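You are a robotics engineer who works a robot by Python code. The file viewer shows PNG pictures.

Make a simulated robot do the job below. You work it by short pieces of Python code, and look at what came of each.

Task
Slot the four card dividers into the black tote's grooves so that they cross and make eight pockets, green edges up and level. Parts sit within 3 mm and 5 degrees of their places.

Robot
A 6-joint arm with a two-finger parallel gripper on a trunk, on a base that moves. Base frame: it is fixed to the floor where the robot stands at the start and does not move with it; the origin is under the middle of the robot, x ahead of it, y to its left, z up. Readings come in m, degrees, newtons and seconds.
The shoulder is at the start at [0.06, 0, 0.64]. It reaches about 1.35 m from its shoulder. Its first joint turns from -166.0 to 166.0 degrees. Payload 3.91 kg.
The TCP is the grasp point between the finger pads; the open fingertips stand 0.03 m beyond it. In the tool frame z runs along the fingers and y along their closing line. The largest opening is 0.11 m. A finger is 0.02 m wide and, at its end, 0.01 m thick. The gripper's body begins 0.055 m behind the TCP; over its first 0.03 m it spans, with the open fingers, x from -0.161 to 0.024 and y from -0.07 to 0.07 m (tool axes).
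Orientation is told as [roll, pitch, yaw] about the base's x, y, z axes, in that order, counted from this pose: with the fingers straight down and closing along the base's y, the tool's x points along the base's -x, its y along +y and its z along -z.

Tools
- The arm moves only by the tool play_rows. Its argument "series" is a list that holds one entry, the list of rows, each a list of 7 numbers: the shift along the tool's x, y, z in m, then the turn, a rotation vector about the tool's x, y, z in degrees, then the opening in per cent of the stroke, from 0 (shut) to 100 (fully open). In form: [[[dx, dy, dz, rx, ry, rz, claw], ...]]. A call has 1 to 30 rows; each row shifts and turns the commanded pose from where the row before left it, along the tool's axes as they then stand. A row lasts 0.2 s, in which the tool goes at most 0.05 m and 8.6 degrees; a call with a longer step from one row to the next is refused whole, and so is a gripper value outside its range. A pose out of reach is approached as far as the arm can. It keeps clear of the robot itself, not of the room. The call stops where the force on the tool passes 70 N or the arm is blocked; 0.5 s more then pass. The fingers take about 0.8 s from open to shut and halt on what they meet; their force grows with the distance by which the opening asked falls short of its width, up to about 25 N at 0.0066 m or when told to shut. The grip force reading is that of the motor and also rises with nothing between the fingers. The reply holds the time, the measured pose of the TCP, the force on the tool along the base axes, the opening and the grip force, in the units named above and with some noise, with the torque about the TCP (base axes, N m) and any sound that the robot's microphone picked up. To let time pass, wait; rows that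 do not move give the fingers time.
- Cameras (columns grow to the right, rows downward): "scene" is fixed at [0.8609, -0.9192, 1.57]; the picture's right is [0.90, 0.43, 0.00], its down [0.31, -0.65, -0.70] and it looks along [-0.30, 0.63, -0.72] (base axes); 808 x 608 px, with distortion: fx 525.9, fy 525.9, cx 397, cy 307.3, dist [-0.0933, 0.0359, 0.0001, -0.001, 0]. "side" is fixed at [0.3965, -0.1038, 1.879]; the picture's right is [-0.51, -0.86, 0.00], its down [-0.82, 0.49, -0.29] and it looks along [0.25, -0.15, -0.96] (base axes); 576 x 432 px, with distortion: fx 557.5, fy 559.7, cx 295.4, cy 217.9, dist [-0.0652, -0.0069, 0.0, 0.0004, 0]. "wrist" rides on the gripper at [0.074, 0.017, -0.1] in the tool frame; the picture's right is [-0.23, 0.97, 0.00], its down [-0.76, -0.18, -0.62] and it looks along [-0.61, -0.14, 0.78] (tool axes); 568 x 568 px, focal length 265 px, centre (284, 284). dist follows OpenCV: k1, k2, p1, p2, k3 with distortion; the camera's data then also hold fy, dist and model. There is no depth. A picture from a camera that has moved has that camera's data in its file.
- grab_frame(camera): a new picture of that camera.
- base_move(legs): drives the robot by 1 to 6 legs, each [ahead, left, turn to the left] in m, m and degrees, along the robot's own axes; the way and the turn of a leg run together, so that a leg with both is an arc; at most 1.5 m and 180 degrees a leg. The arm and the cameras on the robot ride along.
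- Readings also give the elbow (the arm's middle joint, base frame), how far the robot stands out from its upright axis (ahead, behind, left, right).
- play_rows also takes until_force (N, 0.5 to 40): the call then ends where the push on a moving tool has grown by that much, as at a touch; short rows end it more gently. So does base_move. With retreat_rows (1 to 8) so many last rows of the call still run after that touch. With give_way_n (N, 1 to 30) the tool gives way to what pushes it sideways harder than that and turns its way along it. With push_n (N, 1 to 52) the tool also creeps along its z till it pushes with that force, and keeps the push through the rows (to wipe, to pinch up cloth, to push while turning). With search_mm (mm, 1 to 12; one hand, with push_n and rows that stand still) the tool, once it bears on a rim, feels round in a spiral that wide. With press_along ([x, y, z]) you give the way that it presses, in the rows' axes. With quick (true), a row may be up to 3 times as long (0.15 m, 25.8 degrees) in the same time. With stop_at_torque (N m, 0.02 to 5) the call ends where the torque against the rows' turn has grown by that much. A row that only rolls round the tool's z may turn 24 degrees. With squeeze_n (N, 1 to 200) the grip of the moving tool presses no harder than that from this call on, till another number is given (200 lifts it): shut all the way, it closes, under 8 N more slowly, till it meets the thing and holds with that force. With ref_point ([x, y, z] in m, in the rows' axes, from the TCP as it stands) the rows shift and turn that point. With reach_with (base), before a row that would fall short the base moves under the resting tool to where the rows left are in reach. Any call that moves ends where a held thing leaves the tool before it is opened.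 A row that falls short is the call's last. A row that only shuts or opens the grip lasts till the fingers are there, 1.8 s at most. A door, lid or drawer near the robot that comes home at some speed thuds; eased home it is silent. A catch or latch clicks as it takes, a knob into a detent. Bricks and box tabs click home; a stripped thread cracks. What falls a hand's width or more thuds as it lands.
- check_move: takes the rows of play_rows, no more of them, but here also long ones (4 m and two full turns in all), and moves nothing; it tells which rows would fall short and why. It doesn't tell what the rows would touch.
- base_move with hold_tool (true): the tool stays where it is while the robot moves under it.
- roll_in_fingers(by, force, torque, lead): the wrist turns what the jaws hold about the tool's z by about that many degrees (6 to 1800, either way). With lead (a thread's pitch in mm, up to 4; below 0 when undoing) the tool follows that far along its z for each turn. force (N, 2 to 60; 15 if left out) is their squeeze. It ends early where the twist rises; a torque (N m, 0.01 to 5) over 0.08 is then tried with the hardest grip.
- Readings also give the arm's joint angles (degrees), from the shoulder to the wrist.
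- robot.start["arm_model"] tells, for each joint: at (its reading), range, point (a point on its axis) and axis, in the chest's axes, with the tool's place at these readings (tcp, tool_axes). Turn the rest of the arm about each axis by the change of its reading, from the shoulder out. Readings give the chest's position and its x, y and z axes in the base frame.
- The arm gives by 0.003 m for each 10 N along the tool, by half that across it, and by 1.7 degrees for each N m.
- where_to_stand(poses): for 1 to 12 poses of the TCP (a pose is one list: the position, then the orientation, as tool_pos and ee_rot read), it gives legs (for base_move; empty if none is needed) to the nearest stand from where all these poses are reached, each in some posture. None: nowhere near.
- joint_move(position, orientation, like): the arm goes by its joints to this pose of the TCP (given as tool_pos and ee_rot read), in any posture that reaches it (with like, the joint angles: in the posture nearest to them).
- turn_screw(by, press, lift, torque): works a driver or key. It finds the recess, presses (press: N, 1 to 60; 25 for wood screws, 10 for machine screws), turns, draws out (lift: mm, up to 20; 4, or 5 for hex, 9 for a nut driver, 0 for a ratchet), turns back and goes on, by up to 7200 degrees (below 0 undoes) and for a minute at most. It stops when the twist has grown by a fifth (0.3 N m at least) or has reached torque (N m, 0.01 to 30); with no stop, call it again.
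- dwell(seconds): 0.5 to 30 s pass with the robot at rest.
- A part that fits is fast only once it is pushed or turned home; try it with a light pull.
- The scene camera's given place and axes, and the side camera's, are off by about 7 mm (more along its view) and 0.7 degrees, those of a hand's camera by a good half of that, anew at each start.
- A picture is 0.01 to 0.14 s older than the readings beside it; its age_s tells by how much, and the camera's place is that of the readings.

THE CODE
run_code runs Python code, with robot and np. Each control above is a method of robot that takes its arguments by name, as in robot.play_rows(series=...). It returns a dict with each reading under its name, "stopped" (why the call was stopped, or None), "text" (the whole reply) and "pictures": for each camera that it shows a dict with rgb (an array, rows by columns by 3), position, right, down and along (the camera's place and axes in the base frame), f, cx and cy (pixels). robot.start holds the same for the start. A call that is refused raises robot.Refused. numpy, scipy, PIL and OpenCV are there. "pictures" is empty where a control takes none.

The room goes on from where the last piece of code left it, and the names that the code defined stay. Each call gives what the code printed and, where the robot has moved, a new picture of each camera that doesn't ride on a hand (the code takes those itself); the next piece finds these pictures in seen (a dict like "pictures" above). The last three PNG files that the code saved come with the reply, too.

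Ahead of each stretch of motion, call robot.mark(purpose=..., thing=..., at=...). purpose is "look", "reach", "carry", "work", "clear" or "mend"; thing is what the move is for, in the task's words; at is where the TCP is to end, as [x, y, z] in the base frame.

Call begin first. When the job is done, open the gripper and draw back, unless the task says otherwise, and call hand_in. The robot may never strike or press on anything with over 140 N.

Request:
begin()

```text
The code runs in /workdir/runs/start0.
t: 0.0
tool_pos: [0.3502, -0.4534, 1.1402]
ee_rot: [0.0, 0.0, 0.1]
force: [0.6, -0.7, -0.6]
torque: [0.01, 0.0, 0.0]
width: 0.11
grasp_force: 0.1
joint angles: [57.5, -4.6, 0.0, 87.5, 0.1, 97.0, -57.4]
elbow: [0.0616, -0.0016, 1.2357]
robot x, y, heading: [-0.0026, -0.002, -0.1]
stands out: [0.513, 0.305, 0.305, 0.523]
chest position: [0.0606, -0.0016, 0.6394]
chest axes: [[1.0, 0.0, -0.0018], [0.0, 1.0, 0.0014], [0.0018, -0.0014, 1.0]]
at 0 s; pictures: scene, side
```

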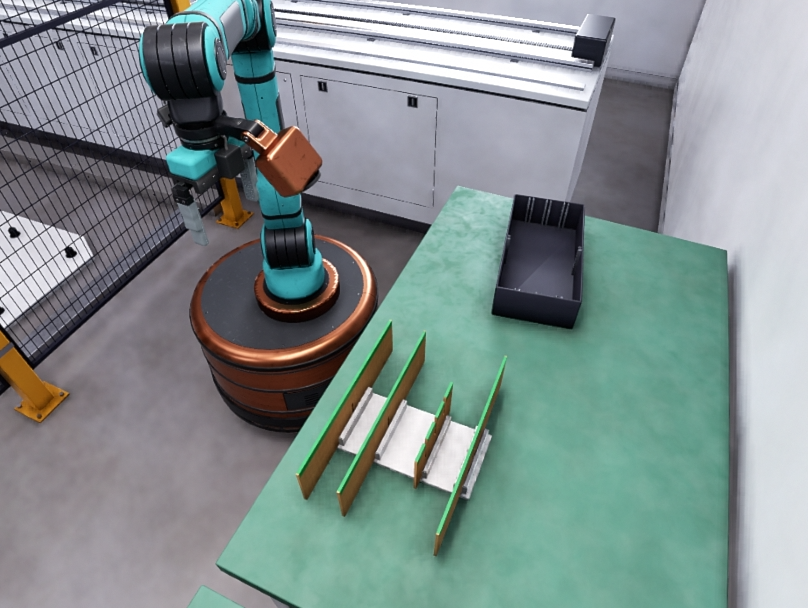

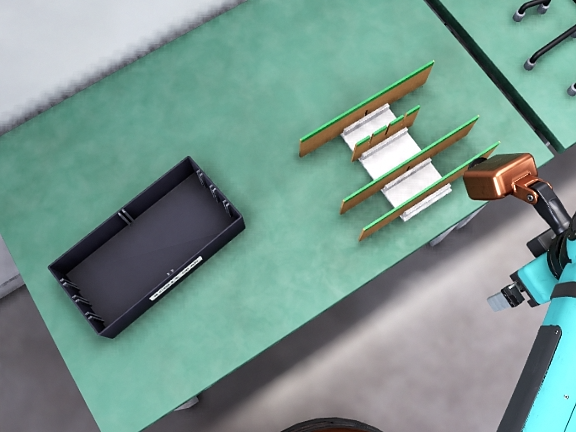

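```python
import numpy as np, cv2, json
from PIL import Image
S=robot.start
print(S.keys())
print(S['text'])
print(S['arm_model'])
P=S['pictures']
for k,v in P.items():
    print(k,{a:(b if a!='rgb' else b.shape) for a,b in v.items()})
def crop(rgb,x0,y0,x1,y1,s,name):
    im=cv2.resize(np.ascontiguousarray(rgb[y0:y1,x0:x1]),None,fx=s,fy=s,interpolation=cv2.INTER_CUBIC)
    Image.fromarray(im).save(name)
crop(P['scene']['rgb'],280,300,530,570,4,'a.png')
crop(P['side']['rgb'],285,50,515,250,5,'b.png')
crop(P['side']['rgb'],35,145,255,345,5,'c.png')
```

```text
dict_keys(['stopped', 'text', 't', 'tool_pos', 'ee_rot', 'force', 'torque', 'width', 'grasp_force', 'joint angles', 'elbow', 'robot x, y, heading', 'stands out', 'chest position', 'chest axes', 'pictures', 'arm_model'])
t: 0.0
tool_pos: [0.3502, -0.4534, 1.1402]
ee_rot: [0.0, 0.0, 0.1]
force: [0.6, -0.7, -0.6]
torque: [0.01, 0.0, 0.0]
width: 0.11
grasp_force: 0.1
joint angles: [57.5, -4.6, 0.0, 87.5, 0.1, 97.0, -57.4]
elbow: [0.0616, -0.0016, 1.2357]
robot x, y, heading: [-0.0026, -0.002, -0.1]
stands out: [0.513, 0.305, 0.305, 0.523]
chest position: [0.0606, -0.0016, 0.6394]
chest axes: [[1.0, 0.0, -0.0018], [0.0, 1.0, 0.0014], [0.0018, -0.0014, 1.0]]
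{'at': [57.48, -4.62, 0.0, 87.53, 0.06, 97.01, -57.44], 'range': [[-164.0, 164.0], [-84.0, 118.0], [0.0, 0.0], [2.0, 147.0], [-164.0, 164.0], [-115.0, 115.0], [-172.0, 172.0]], 'point': [[-0.0009, 0.0007, -0.1494], [-0.0012, 0.0009, 0.0006], [-0.0092, 0.0132, 0.1779], [-0.0032, 0.0031, 0.5952], [0.0871, -0.1385, 0.6631], [0.2855, -0.4498, 0.7098], [0.2857, -0.45, 0.6398]], 'axis': [[0.0018, -0.0014, -1.0], [0.8432, 0.5375, 0.0008], [0.0, 0.0, 0.0], [0.8432, 0.5375, 0.0008], [0.5332, -0.8366, 0.1255], [0.8432, 0.5377, 0.0019], [0.0034, -0.002, -1.0]], 'slides': [False, False, False, False, False, False, False], 'tcp': [0.2862, -0.4502, 0.5048], 'tool_axes': [[-1.0, 0.0006, -0.0034], [0.0006, 1.0, -0.002], [0.0034, -0.002, -1.0]]}
scene {'position': array([ 0.8609, -0.9192,  1.57  ]), 'right': array([0.9009, 0.434 , 0.    ]), 'down': array([ 0.3112, -0.6461, -0.6969]), 'along': array([-0.3025,  0.6279, -0.7171]), 'f': 525.9, 'cx': 397.0, 'cy': 307.3, 'fy': 525.9, 'dist': array([-0.0933,  0.0359,  0.0001, -0.001 ,  0.    ]), 'model': 'radial', 'age_s': 0.098, 'rgb': (608, 808, 3)}
wrist {'position': array([ 0.2761, -0.4358,  1.2408]), 'right': array([2.280e-01, 9.737e-01, 9.000e-04]), 'down': array([ 0.7607, -0.1787,  0.6239]), 'along': array([ 0.6076, -0.1415, -0.7815]), 'f': 265.1, 'cx': 284.0, 'cy': 284.0, 'age_s': 0.115, 'rgb': (568, 568, 3)}
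side {'position': array([ 0.3965, -0.1038,  1.879 ]), 'right': array([-0.5092, -0.8606,  0.    ]), 'down': array([-0.8247,  0.488 , -0.2858]), 'along': array([ 0.246 , -0.1455, -0.9583]), 'f': 557.5, 'cx': 295.4, 'cy': 217.9, 'fy': 559.7, 'dist': array([-0.0652, -0.0069,  0.    ,  0.0004,  0.    ]), 'model': 'radial', 'age_s': 0.094, 'rgb': (432, 576, 3)}
at 0 s; pictures: a.png, b.png, c.png
```

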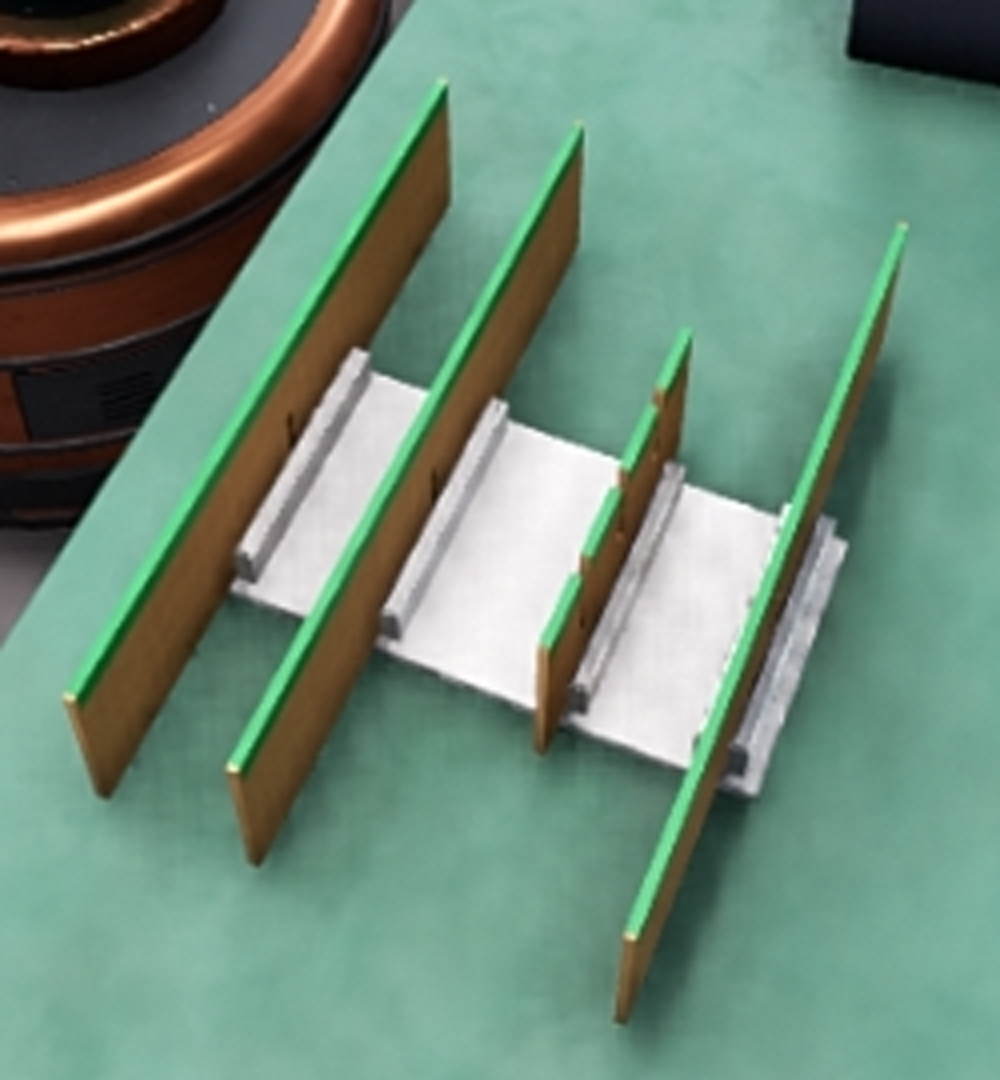

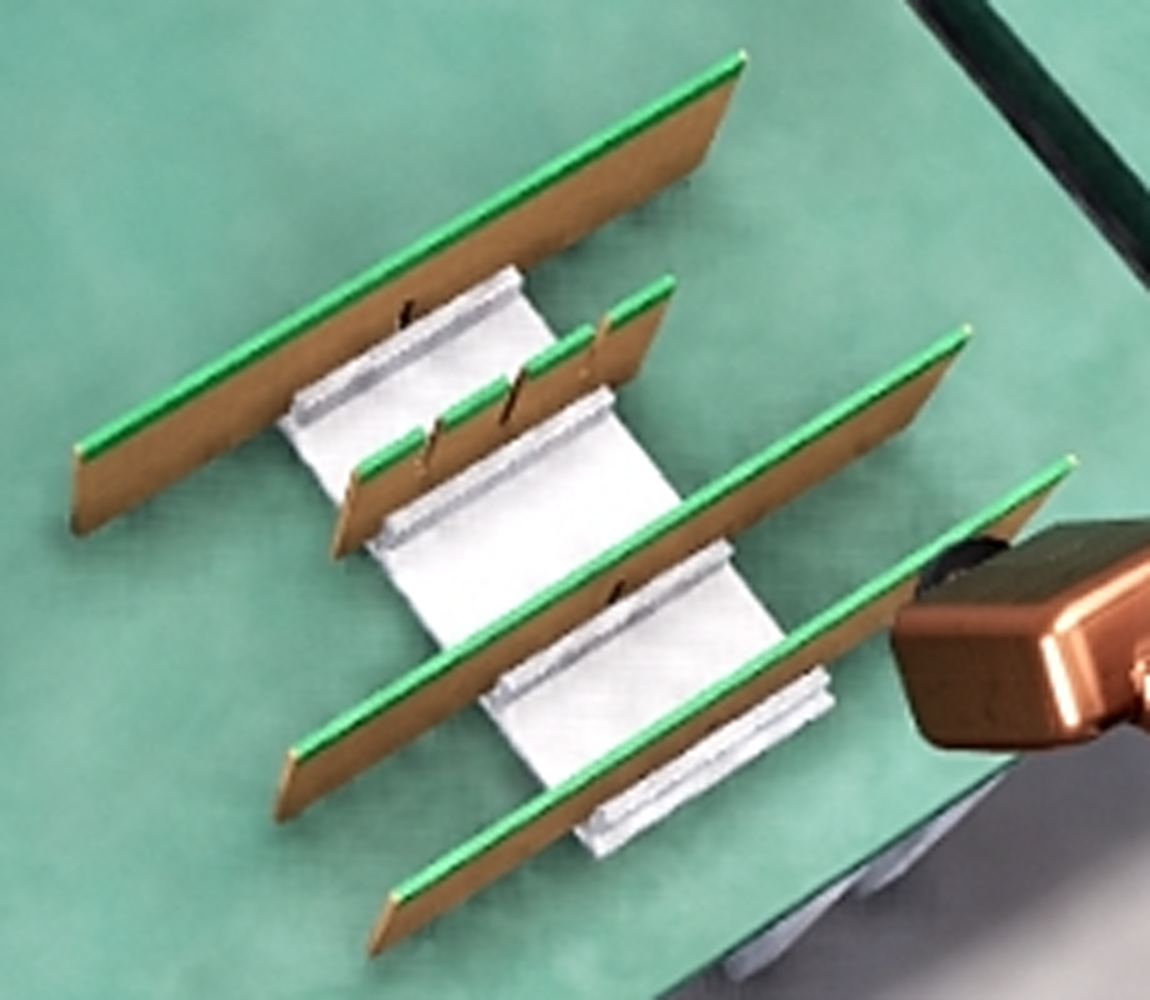

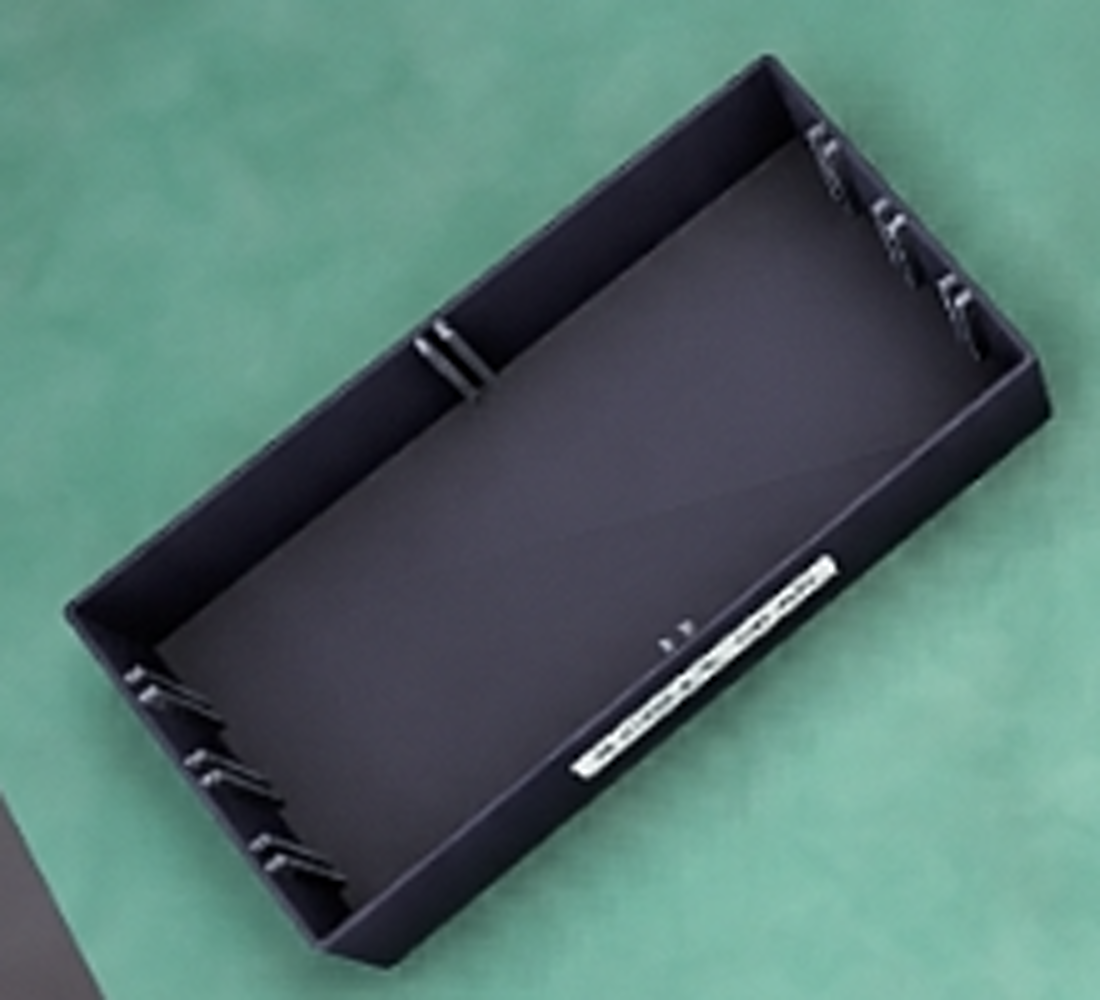

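```python
crop(P['scene']['rgb'],480,185,600,335,7,'a.png')
crop(P['wrist']['rgb'],0,0,568,568,2,'b.png')
```

```text
at 0 s; pictures: a.png, b.png
```

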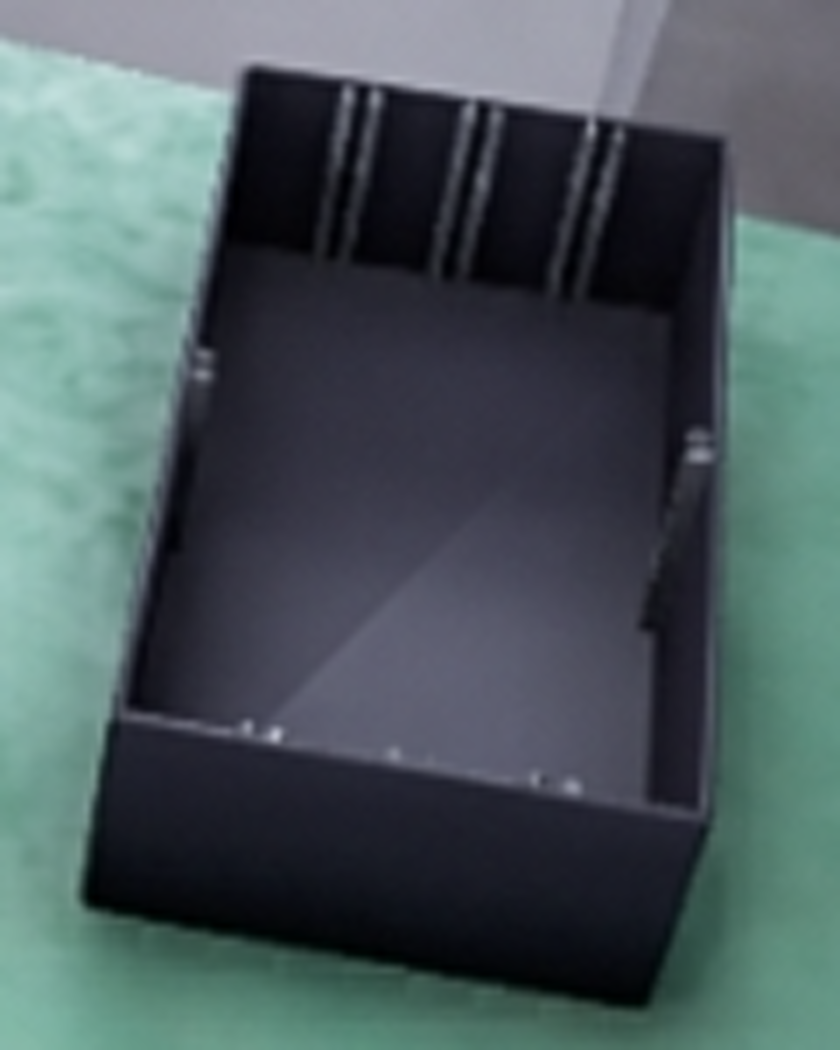

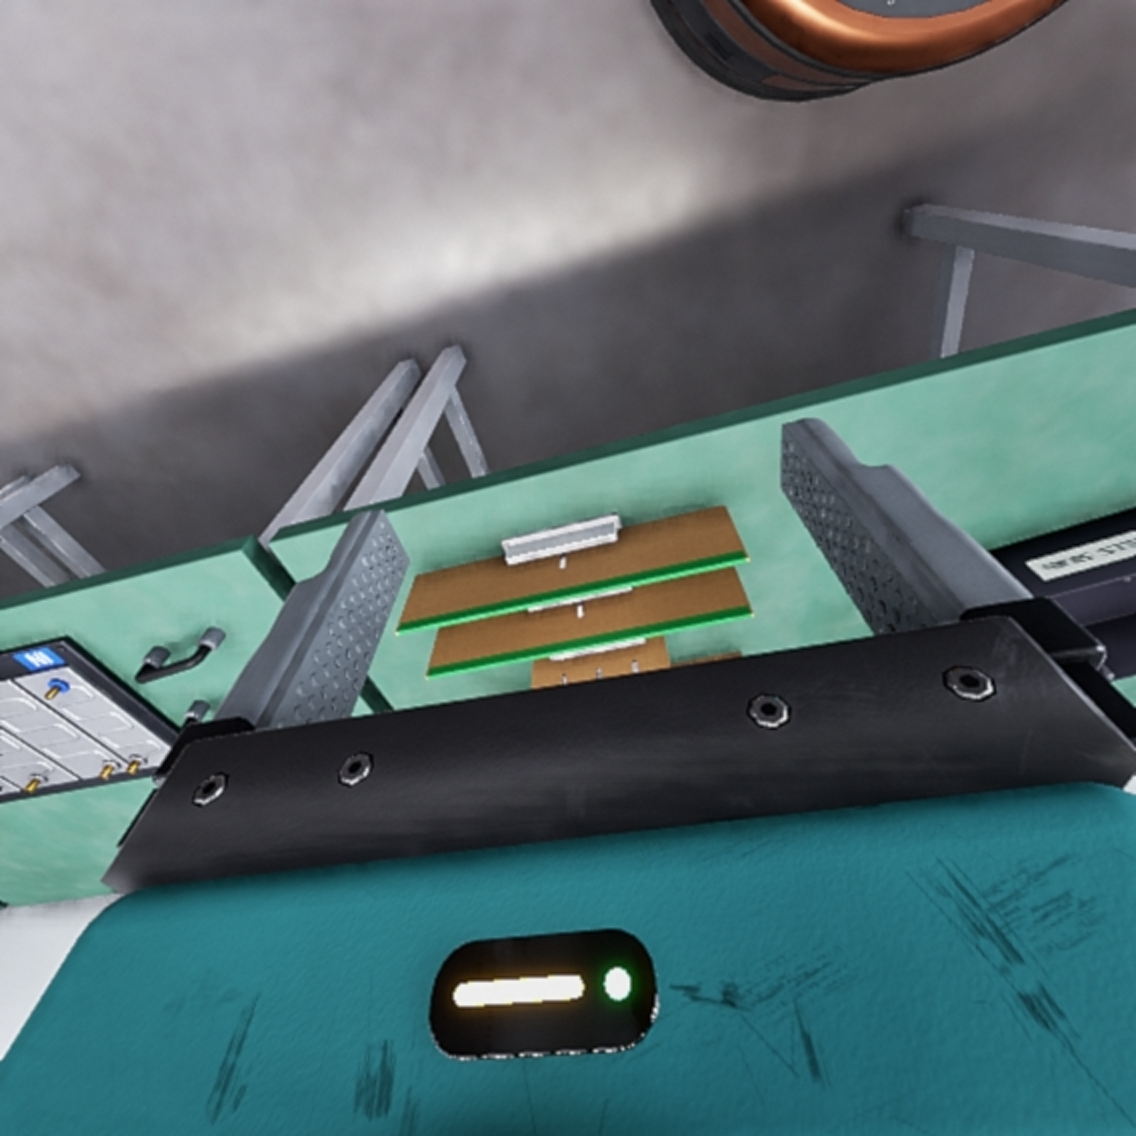

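```python
from scipy.spatial.transform import Rotation as Rot
from scipy.optimize import least_squares
def camR(c): return np.stack([c['right'],c['down'],c['along']],1)
def Kd(c):
    return np.array([[c['f'],0,c['cx']],[0,c.get('fy',c['f']),c['cy']],[0,0,1.]]), np.array(c.get('dist',np.zeros(5)),float)
def ray(c,uv):
    K,d=Kd(c); n=cv2.undistortPoints(np.array([[uv]],float),K,d)[0,0]
    v=camR(c)@np.array([n[0],n[1],1]); return np.array(c['position']),v/np.linalg.norm(v)
def proj(c,X):
    K,d=Kd(c); X=np.atleast_2d(X); q=(X-c['position'])@camR(c)
    return cv2.projectPoints(q.reshape(-1,1,3),np.zeros(3),np.zeros(3),K,d)[0][:,0]
def tri(obs):
    A=np.zeros((3,3));b=np.zeros(3);rs=[ray(c,uv) for c,uv in obs]
    for o,v in rs:
        M=np.eye(3)-np.outer(v,v);A+=M;b+=M@o
    X=np.linalg.solve(A,b)
    return X,[np.linalg.norm(np.cross(X-o,v))*1000 for o,v in rs]
def un(x0,y0,s): return lambda X,Y:(x0+(X+.5)/s-.5,y0+(Y+.5)/s-.5)
a=un(280,300,4);b=un(285,50,5);c=un(35,145,5);d=un(480,185,7);w=un(0,0,2)
pts={'A+t':(a(443,82),b(395,897)),'A-t':(a(70,697),b(1073,460)),'A+b':(a(450,200),b(374,955)),
'B+t':(a(580,124),b(293,752)),'B-t':(a(234,768),b(967,329)),'B+b':(a(578,240),b(280,822)),'B-b':(a(256,865),b(912,425)),
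'C+t':(a(688,330),b(358,470)),'C-t':(a(546,647),b(673,279)),
'D+t':(a(903,226),b(78,451)),'D-t':(a(631,936),b(742,54)),'D-b':(a(621,1023),b(700,170)),
'T-+':(d(246,68),c(318,948)),'T++':(d(727,138),c(68,610)),'T+-':(d(708,818),c(768,54)),'T--':(d(120,714),c(1034,358)),'T--b':(d(83,905),c(1053,412))}
np.set_printoptions(precision=4,suppress=True,linewidth=160)
X0={}
for k,(p,q) in pts.items():
    X,e=tri([(P['scene'],p),(P['side'],q)]);X0[k]=X;print(k,X,np.round(e,1))
for p,q in [('A+t','A-t'),('B+t','B-t'),('C+t','C-t'),('D+t','D-t'),('T-+','T--'),('T++','T+-'),('T++','T-+'),('T+-','T--')]:
    v=X0[p]-X0[q];print(p,q,np.linalg.norm(v),np.degrees(np.arctan2(v[1],v[0])),(X0[p]+X0[q])/2)
for k in ['A+t','A-t','B+t','B-t','A+b']: print(k,proj(P['wrist'],X0[k])*2)
```

```text
A+t [ 0.5717 -0.352   0.8821] [2.5 2.5]
A-t [ 0.5846 -0.6752  0.8857] [3.2 3.2]
A+b [ 0.572  -0.3516  0.7994] [4.6 4.6]
B+t [ 0.6379 -0.3494  0.8836] [1.8 1.8]
B-t [ 0.6506 -0.6726  0.8867] [2.2 2.2]
B+b [ 0.6374 -0.3485  0.8011] [4.1 4.1]
B-b [ 0.6493 -0.6726  0.8022] [4.4 4.4]
C+t [ 0.7219 -0.4322  0.8845] [1.3 1.3]
C-t [ 0.7278 -0.5843  0.8859] [1.7 1.7]
D+t [ 0.784 -0.343  0.884] [0.9 0.9]
D-t [ 0.7964 -0.6667  0.888 ] [0.7 0.7]
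D-b [ 0.7952 -0.6657  0.8006] [3. 3.]
T-+ [0.652  0.1613 0.8632] [1.4 1.4]
T++ [0.8116 0.1898 0.8666] [1. 1.]
T+- [ 0.8729 -0.1408  0.8697] [0.5 0.5]
T-- [ 0.7132 -0.1702  0.8672] [2. 2.]
T--b [ 0.713  -0.1709  0.7907] [1.9 1.9]
A+t A-t 0.32344760572136416 92.27599307543696 [ 0.5782 -0.5136  0.8839]
B+t B-t 0.32343145518560845 92.2360909906969 [ 0.6443 -0.511   0.8852]
C+t C-t 0.15213208579706944 92.21501261483989 [ 0.7249 -0.5082  0.8852]
D+t D-t 0.323914064428575 92.20299572549844 [ 0.7902 -0.5049  0.886 ]
T-+ T-- 0.3371612501878361 100.44864939845772 [ 0.6826 -0.0044  0.8652]
T++ T+- 0.3362401898500993 100.49557454538001 [0.8422 0.0245 0.8682]
T++ T-+ 0.16212506433889615 10.11292368853997 [0.7318 0.1756 0.8649]
T+- T-- 0.1623812748192836 10.435312390467283 [ 0.793  -0.1555  0.8684]
A+t [[743.9144 551.5998]]
A-t [[394.6708 627.3846]]
B+t [[749.1526 608.2861]]
B-t [[424.5565 672.778 ]]
A+b [[722.1135 500.4602]]
at 0 s; pictures: none, as the robot has not moved
```

```python
r=robot.grab_frame(camera='wrist');print(r.keys());print(r['text'])
for i in range(6):
    r=robot.grab_frame(camera='wrist');p=r['pictures']['wrist']
    print(r.get('t'),r.get('tool_pos'),r.get('ee_rot'),r.get('force'),r.get('torque'),p['position'],p['right'],p['along'])
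def avg(cam,n=8):
    L=[robot.grab_frame(camera=cam) for i in range(n)]
    ps=[l['pictures'][cam] for l in L]
    o=dict(ps[-1]);o['rgbf']=np.mean([p['rgb'].astype(np.float32) for p in ps],0);o['rgb']=np.clip(o['rgbf']+.5,0,255).astype(np.uint8)
    for k in ['position','right','down','along']: o[k]=np.mean([p[k] for p in ps],0)
    for k in ['tool_pos','ee_rot','force','torque','width']:
        if k in L[0]: o[k]=np.mean([l[k] for l in L],0)
    return o
sc0=avg('scene');sd0=avg('side');w0=avg('wrist')
def gam(rgb,g=0.55): return (255*(rgb/255.)**g).clip(0,255).astype(np.uint8)
crop(gam(sd0['rgbf']),35,145,255,345,6,'a.png')
crop(gam(sc0['rgbf']),480,185,600,335,8,'b.png')
```

```text
dict_keys(['stopped', 'text', 'taken', 'pictures'])
taken
None None None None None [ 0.2761 -0.4358  1.2408] [0.228  0.9737 0.0009] [ 0.6076 -0.1415 -0.7815]
None None None None None [ 0.2761 -0.4358  1.2408] [0.228  0.9737 0.0009] [ 0.6076 -0.1415 -0.7815]
None None None None None [ 0.2761 -0.4358  1.2408] [0.228  0.9737 0.0009] [ 0.6076 -0.1415 -0.7815]
None None None None None [ 0.2761 -0.4358  1.2408] [0.228  0.9737 0.0009] [ 0.6076 -0.1415 -0.7815]
None None None None None [ 0.2761 -0.4358  1.2408] [0.228  0.9737 0.0009] [ 0.6076 -0.1415 -0.7815]
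None None None None None [ 0.2761 -0.4358  1.2408] [0.228  0.9737 0.0009] [ 0.6076 -0.1415 -0.7815]
at 0 s; pictures: a.png, b.png
```

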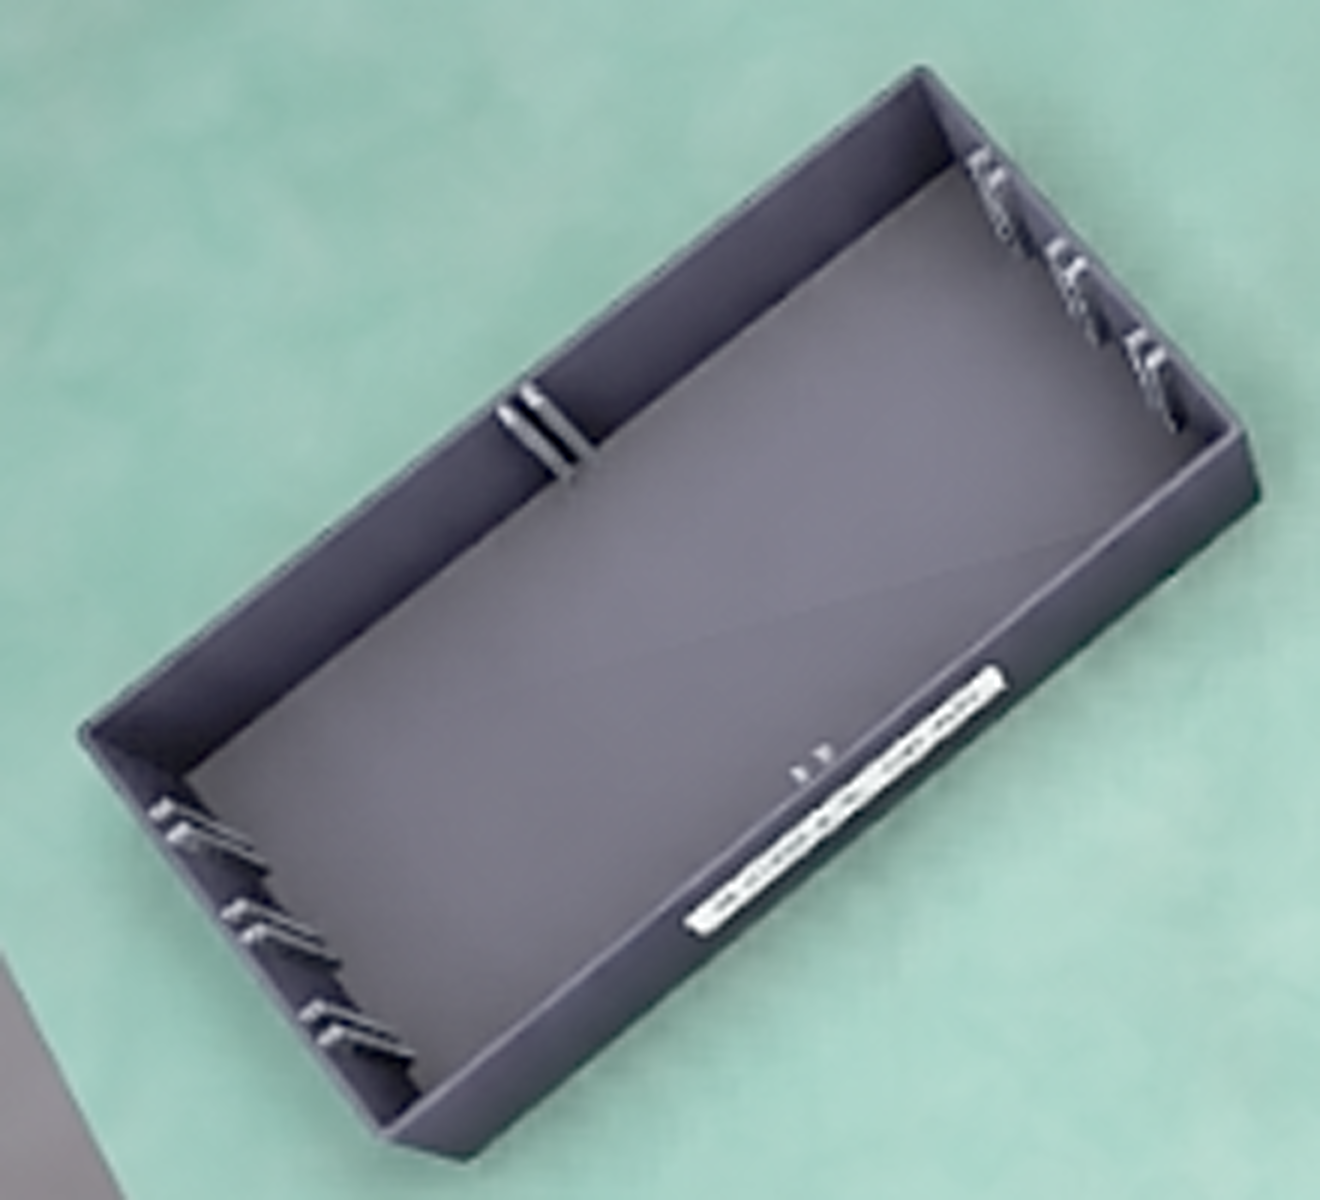

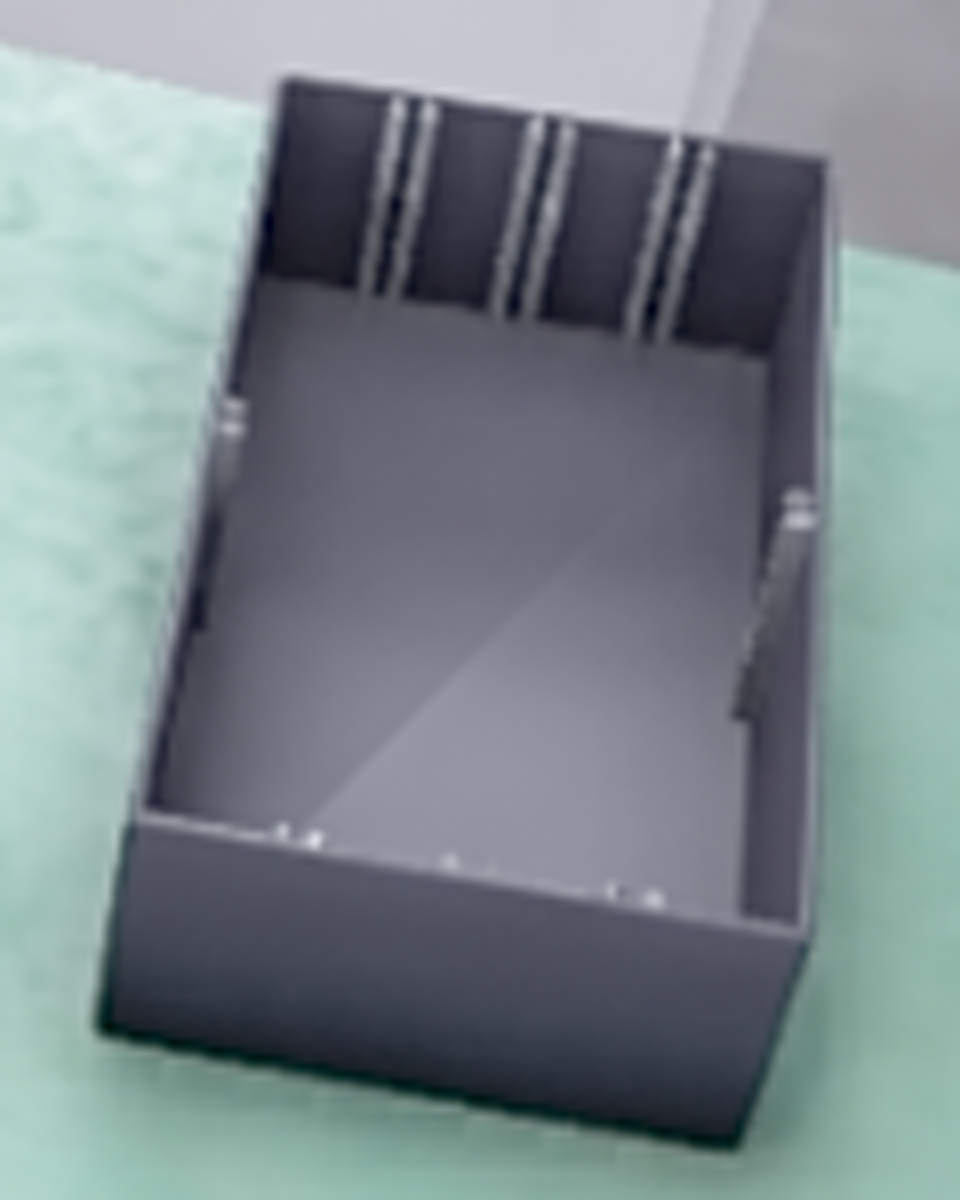

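```python
R0=np.diag([-1.,1,-1])
def RT(rpy): return Rot.from_euler('xyz',rpy,degrees=True).as_matrix()@R0
def rpy(R): return Rot.from_matrix(R@R0.T).as_euler('xyz',degrees=True)
CMD={'p':np.array(S['tool_pos']),'R':RT(S['ee_rot']),'g':100.}
LAST=S
def rows_from(poses):
    p,R=CMD['p'],CMD['R'];rows=[]
    for q,Q,g in poses:
        rows.append([*map(float,R.T@(q-p)),*map(float,Rot.from_matrix(R.T@Q).as_rotvec(degrees=True)),float(g)]);p,R=q,Q
    return rows
def ease(t): return t*t*(3-2*t)
def bez(ctrl,s):
    c=[np.array(x,float) for x in ctrl]
    while len(c)>1: c=[(1-s)*c[i]+s*c[i+1] for i in range(len(c)-1)]
    return c[0]
def path(p,o=None,g=None,via=(),vmax=0.045,wmax=8.0,rot=(0,1),gr=(0,1),nmin=1):
    ctrl=[CMD['p'],*via,p];Q=CMD['R'] if o is None else RT(o);g=CMD['g'] if g is None else g
    ss=np.linspace(0,1,400);C=np.array([bez(ctrl,s) for s in ss]);L=np.r_[0,np.cumsum(np.linalg.norm(np.diff(C,axis=0),axis=1))]+ss*1e-9
    rv=Rot.from_matrix(CMD['R'].T@Q).as_rotvec()
    for n in range(nmin,80):
        out=[]
        for i in range(1,n+1):
            u=ease(i/n);q=np.array([np.interp(u*L[-1],L,C[:,k]) for k in range(3)])
            ur=np.clip((u-rot[0])/(rot[1]-rot[0]),0,1);ug=np.clip((u-gr[0])/(gr[1]-gr[0]),0,1)
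            out.append((q,CMD['R']@Rot.from_rotvec(rv*ur).as_matrix(),CMD['g']+(g-CMD['g'])*ug))
        rw=np.array(rows_from(out))
        if np.linalg.norm(rw[:,:3],axis=1).max()<=vmax and np.linalg.norm(rw[:,3:6],axis=1).max()<=wmax: return out
def play(poses,show=True,**kw):
    global LAST
    r=robot.play_rows(series=[rows_from(poses)],**kw);LAST=r
    CMD['p'],CMD['R'],CMD['g']=poses[-1]
    if r['stopped']:
        print('STOPPED',r['stopped']);CMD['p']=np.array(r['tool_pos']);CMD['R']=RT(r['ee_rot'])
    if show: print(r['text']);print('cmd',CMD['p'],rpy(CMD['R']))
    return r
W={}
def snap(name,n=6):
    o=avg('wrist',n);o['tool_pos']=np.array(LAST['tool_pos']);o['ee_rot']=np.array(LAST['ee_rot']);o['width']=LAST['width'];o['cmd']=(CMD['p'].copy(),CMD['R'].copy());W[name]=o;return o
snap('w0')
print(robot.where_to_stand(poses=[[0.725,-0.508,0.875,0,0,92.2],[0.79,-0.505,1.05,0,0,92.2],[0.578,-0.513,0.875,0,0,92.2],[0.762,0.01,0.87,0,0,10.4],[0.8,0.017,1.0,0,0,100.4]])['text'])
pp=path([0.725,-0.508,0.98],[0,0,92.2],45);print(len(pp))
print(robot.check_move(series=[rows_from(pp)])['text'])
```

```text
legs: [[0.15, -0.15, 0.0]]
18
every row is in reach
at 0 s; pictures: scene, side
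```

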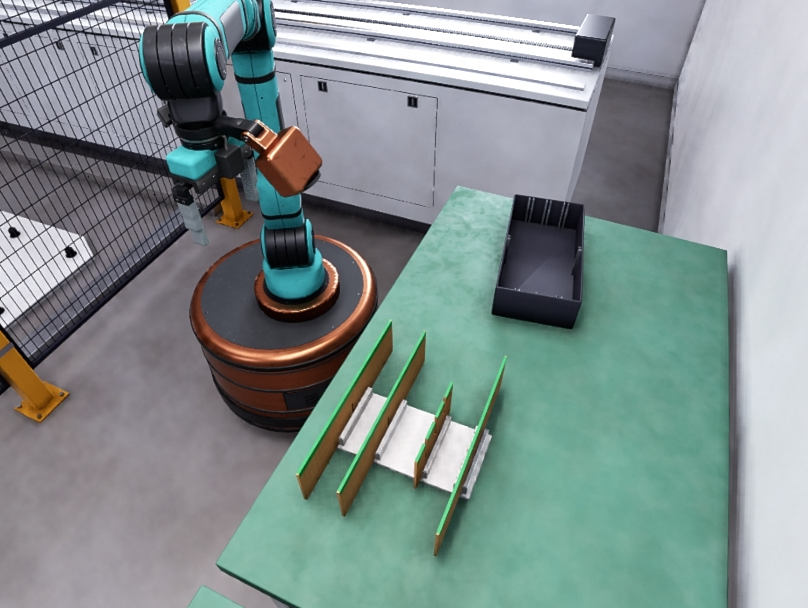

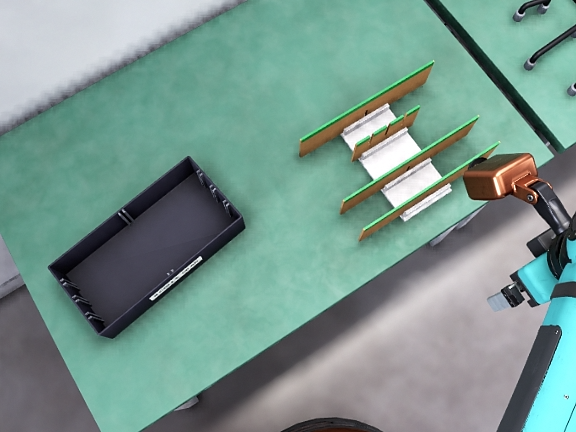

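```python
for q in [[0.725,-0.508,0.875,0,0,92.2],[0.725,-0.508,1.0,0,0,92.2],[0.79,-0.505,1.05,0,0,92.2],[0.79,-0.505,1.0,0,0,92.2],[0.79,-0.505,0.96,0,0,92.2],[0.79,-0.505,0.875,0,0,92.2],[0.578,-0.513,0.875,0,0,92.2],[0.762,0.01,0.87,0,0,10.4],[0.8,0.017,1.0,0,0,100.4]]:
    print(q,robot.where_to_stand(poses=[q])['text'],'|',robot.check_move(series=[rows_from([(np.array(q[:3]),RT(q[3:]),50)])])['text'])
```

```text
[0.725, -0.508, 0.875, 0, 0, 92.2] legs: [[0.0, -0.075, 0.0]] | every row is in reach
[0.725, -0.508, 1.0, 0, 0, 92.2] legs: [[0.075, -0.075, 0.0]] | every row is in reach
[0.79, -0.505, 1.05, 0, 0, 92.2] legs: [[0.15, -0.15, 0.0]] | every row is in reach
[0.79, -0.505, 1.0, 0, 0, 92.2] legs: [[0.15, -0.075, 0.0]] | every row is in reach
[0.79, -0.505, 0.96, 0, 0, 92.2] legs: [[0.075, -0.15, 0.0]] | every row is in reach
[0.79, -0.505, 0.875, 0, 0, 92.2] legs: [[0.075, -0.075, 0.0]] | every row is in reach
[0.578, -0.513, 0.875, 0, 0, 92.2] legs: [] | every row is in reach
[0.762, 0.01, 0.87, 0, 0, 10.4] legs: [] | every row is in reach
[0.8, 0.017, 1.0, 0, 0, 100.4] legs: [[0.075, 0.0, 0.0]] | every row is in reach
at 0 s; pictures: scene, side
```

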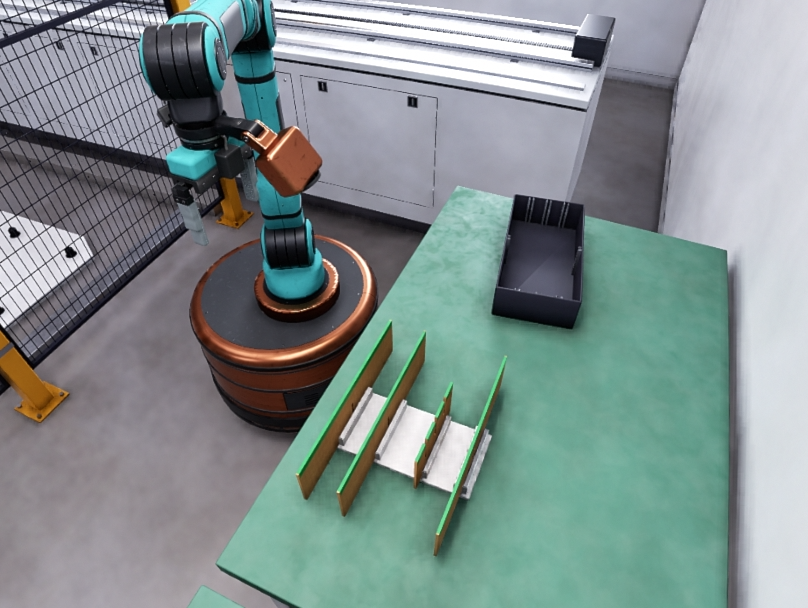

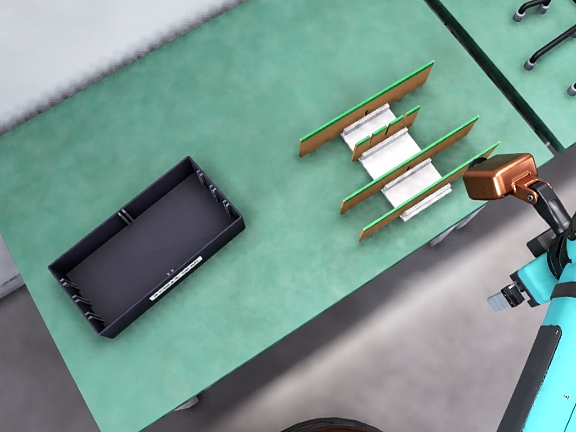

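```python
robot.mark(purpose='reach',thing='short card divider',at=[0.725,-0.508,0.875])
r=play(path([0.725,-0.508,0.98],[0,0,92.2],45,via=[[0.66,-0.50,1.09]]))
o=snap('w1');print(o['position'],o['right'],o['along'])
crop(o['rgb'],0,0,568,568,2,'a.png')
```

```text
t: 5.0
tool_pos: [0.7245, -0.5086, 0.9837]
ee_rot: [0.2, 0.1, 92.1]
force: [-0.1, 0.7, 0.0]
torque: [0.01, 0.03, 0.01]
width: 0.05
grasp_force: 0.0
joint angles: [37.5, 23.9, 0.0, 67.8, 0.0, 88.1, -129.6]
elbow: [0.2828, -0.172, 1.1646]
joints allow a turn about the tool's z of: [300.0, -40.0]
robot x, y, heading: [-0.0026, -0.002, -0.1]
stands out: [0.783, 0.305, 0.305, 0.61]
chest position: [0.0631, -0.0016, 0.6394]
chest axes: [[1.0, 0.0, -0.0041], [0.0, 1.0, 0.0024], [0.0041, -0.0024, 1.0]]
cmd [ 0.725 -0.508  0.98 ] [ 0.   0.  92.2]
[ 0.7092 -0.581   1.0845] [-0.9814  0.1921  0.0005] [ 0.1193  0.6114 -0.7823]
at 5 s; pictures: scene, side, a.png
```

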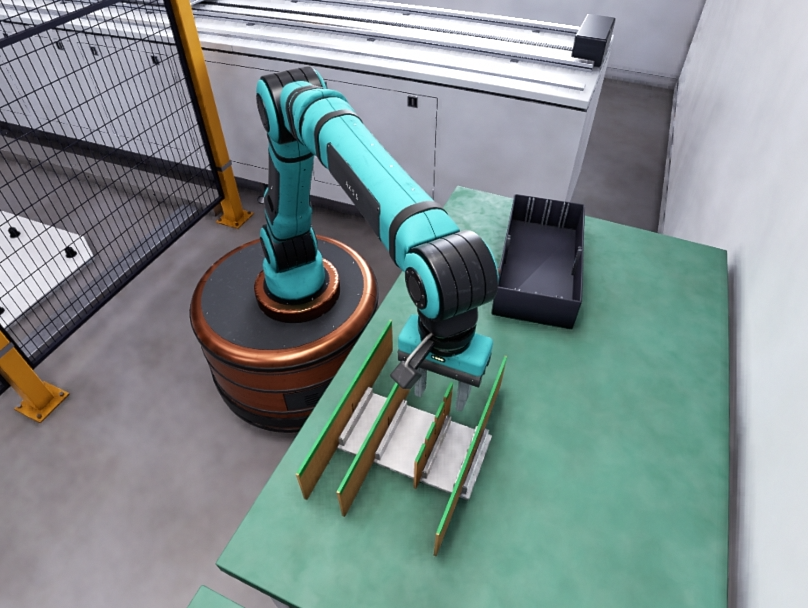

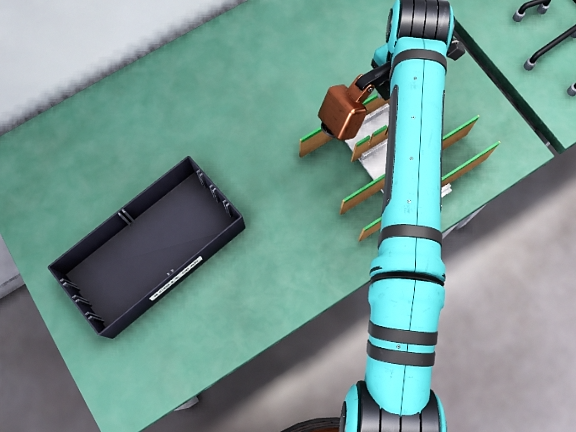

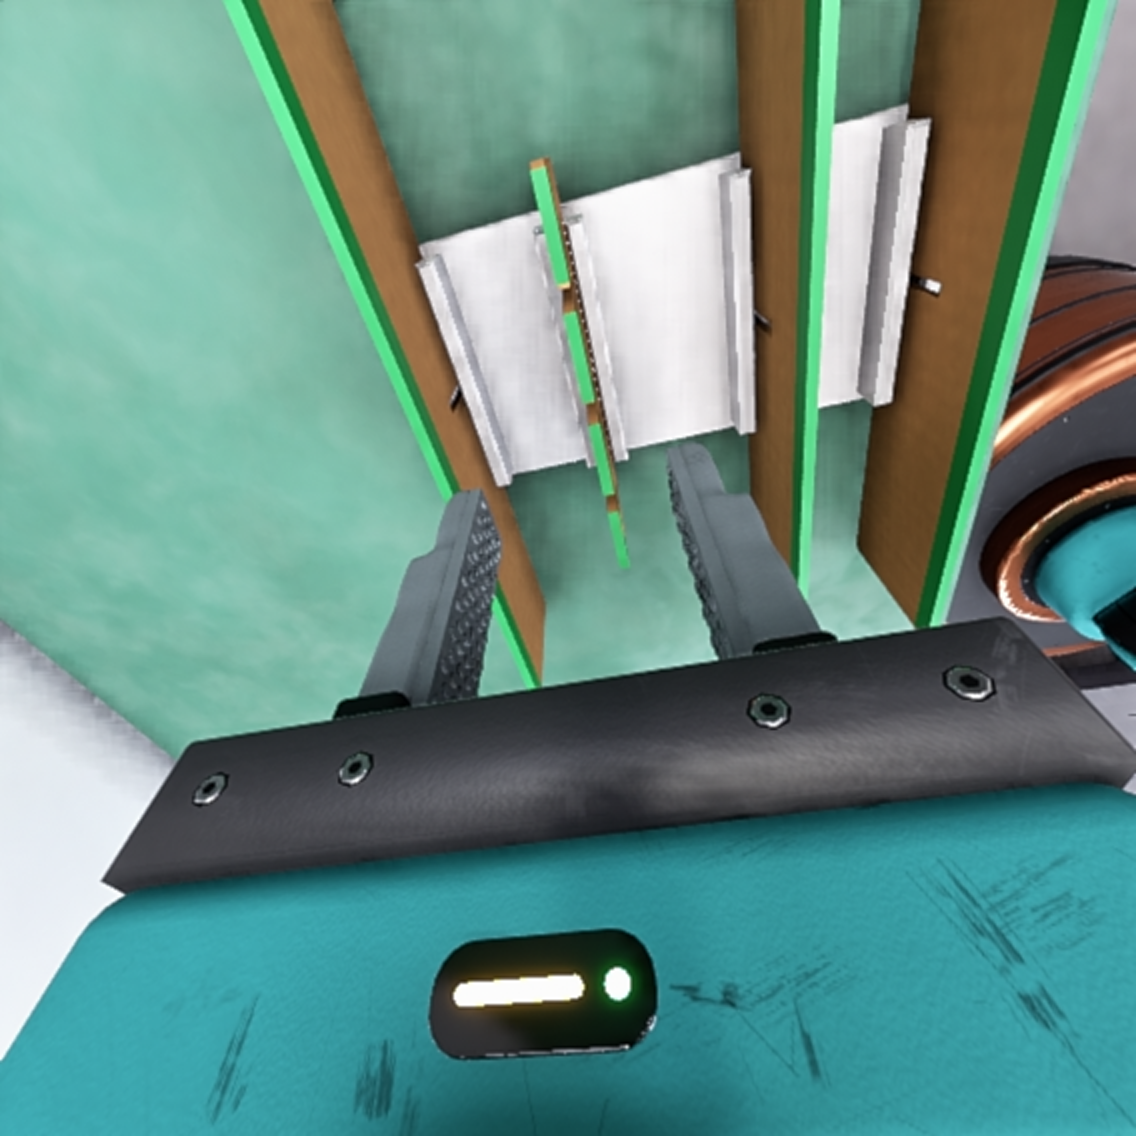

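```python
o2=avg('wrist',6);print(o2['position'],o2['right'],o2['along'])
for k in ['w0','w1']:
    o=W[k];R=RT(o['ee_rot']);print(R.T@(o['position']-o['tool_pos']),'\n',(R.T@camR(o)).T)
crop(o2['rgb'],240,65,340,185,9,'a.png')
crop(o2['rgb'],260,180,360,300,9,'b.png')
crop(W['w0']['rgb'],190,245,385,350,7,'c.png')
```

```text
[ 0.7092 -0.581   1.0845] [-0.9814  0.1921  0.0005] [ 0.1193  0.6114 -0.7823]
[ 0.0741  0.0177 -0.1006] 
 [[-0.2297  0.9733 -0.0009]
 [-0.7604 -0.18   -0.6239]
 [-0.6074 -0.1426  0.7815]]
[ 0.072   0.0183 -0.1006] 
 [[-0.2279  0.9737  0.0025]
 [-0.7605 -0.1763 -0.6248]
 [-0.608  -0.1444  0.7807]]
at 5 s; pictures: a.png, b.png, c.png
```

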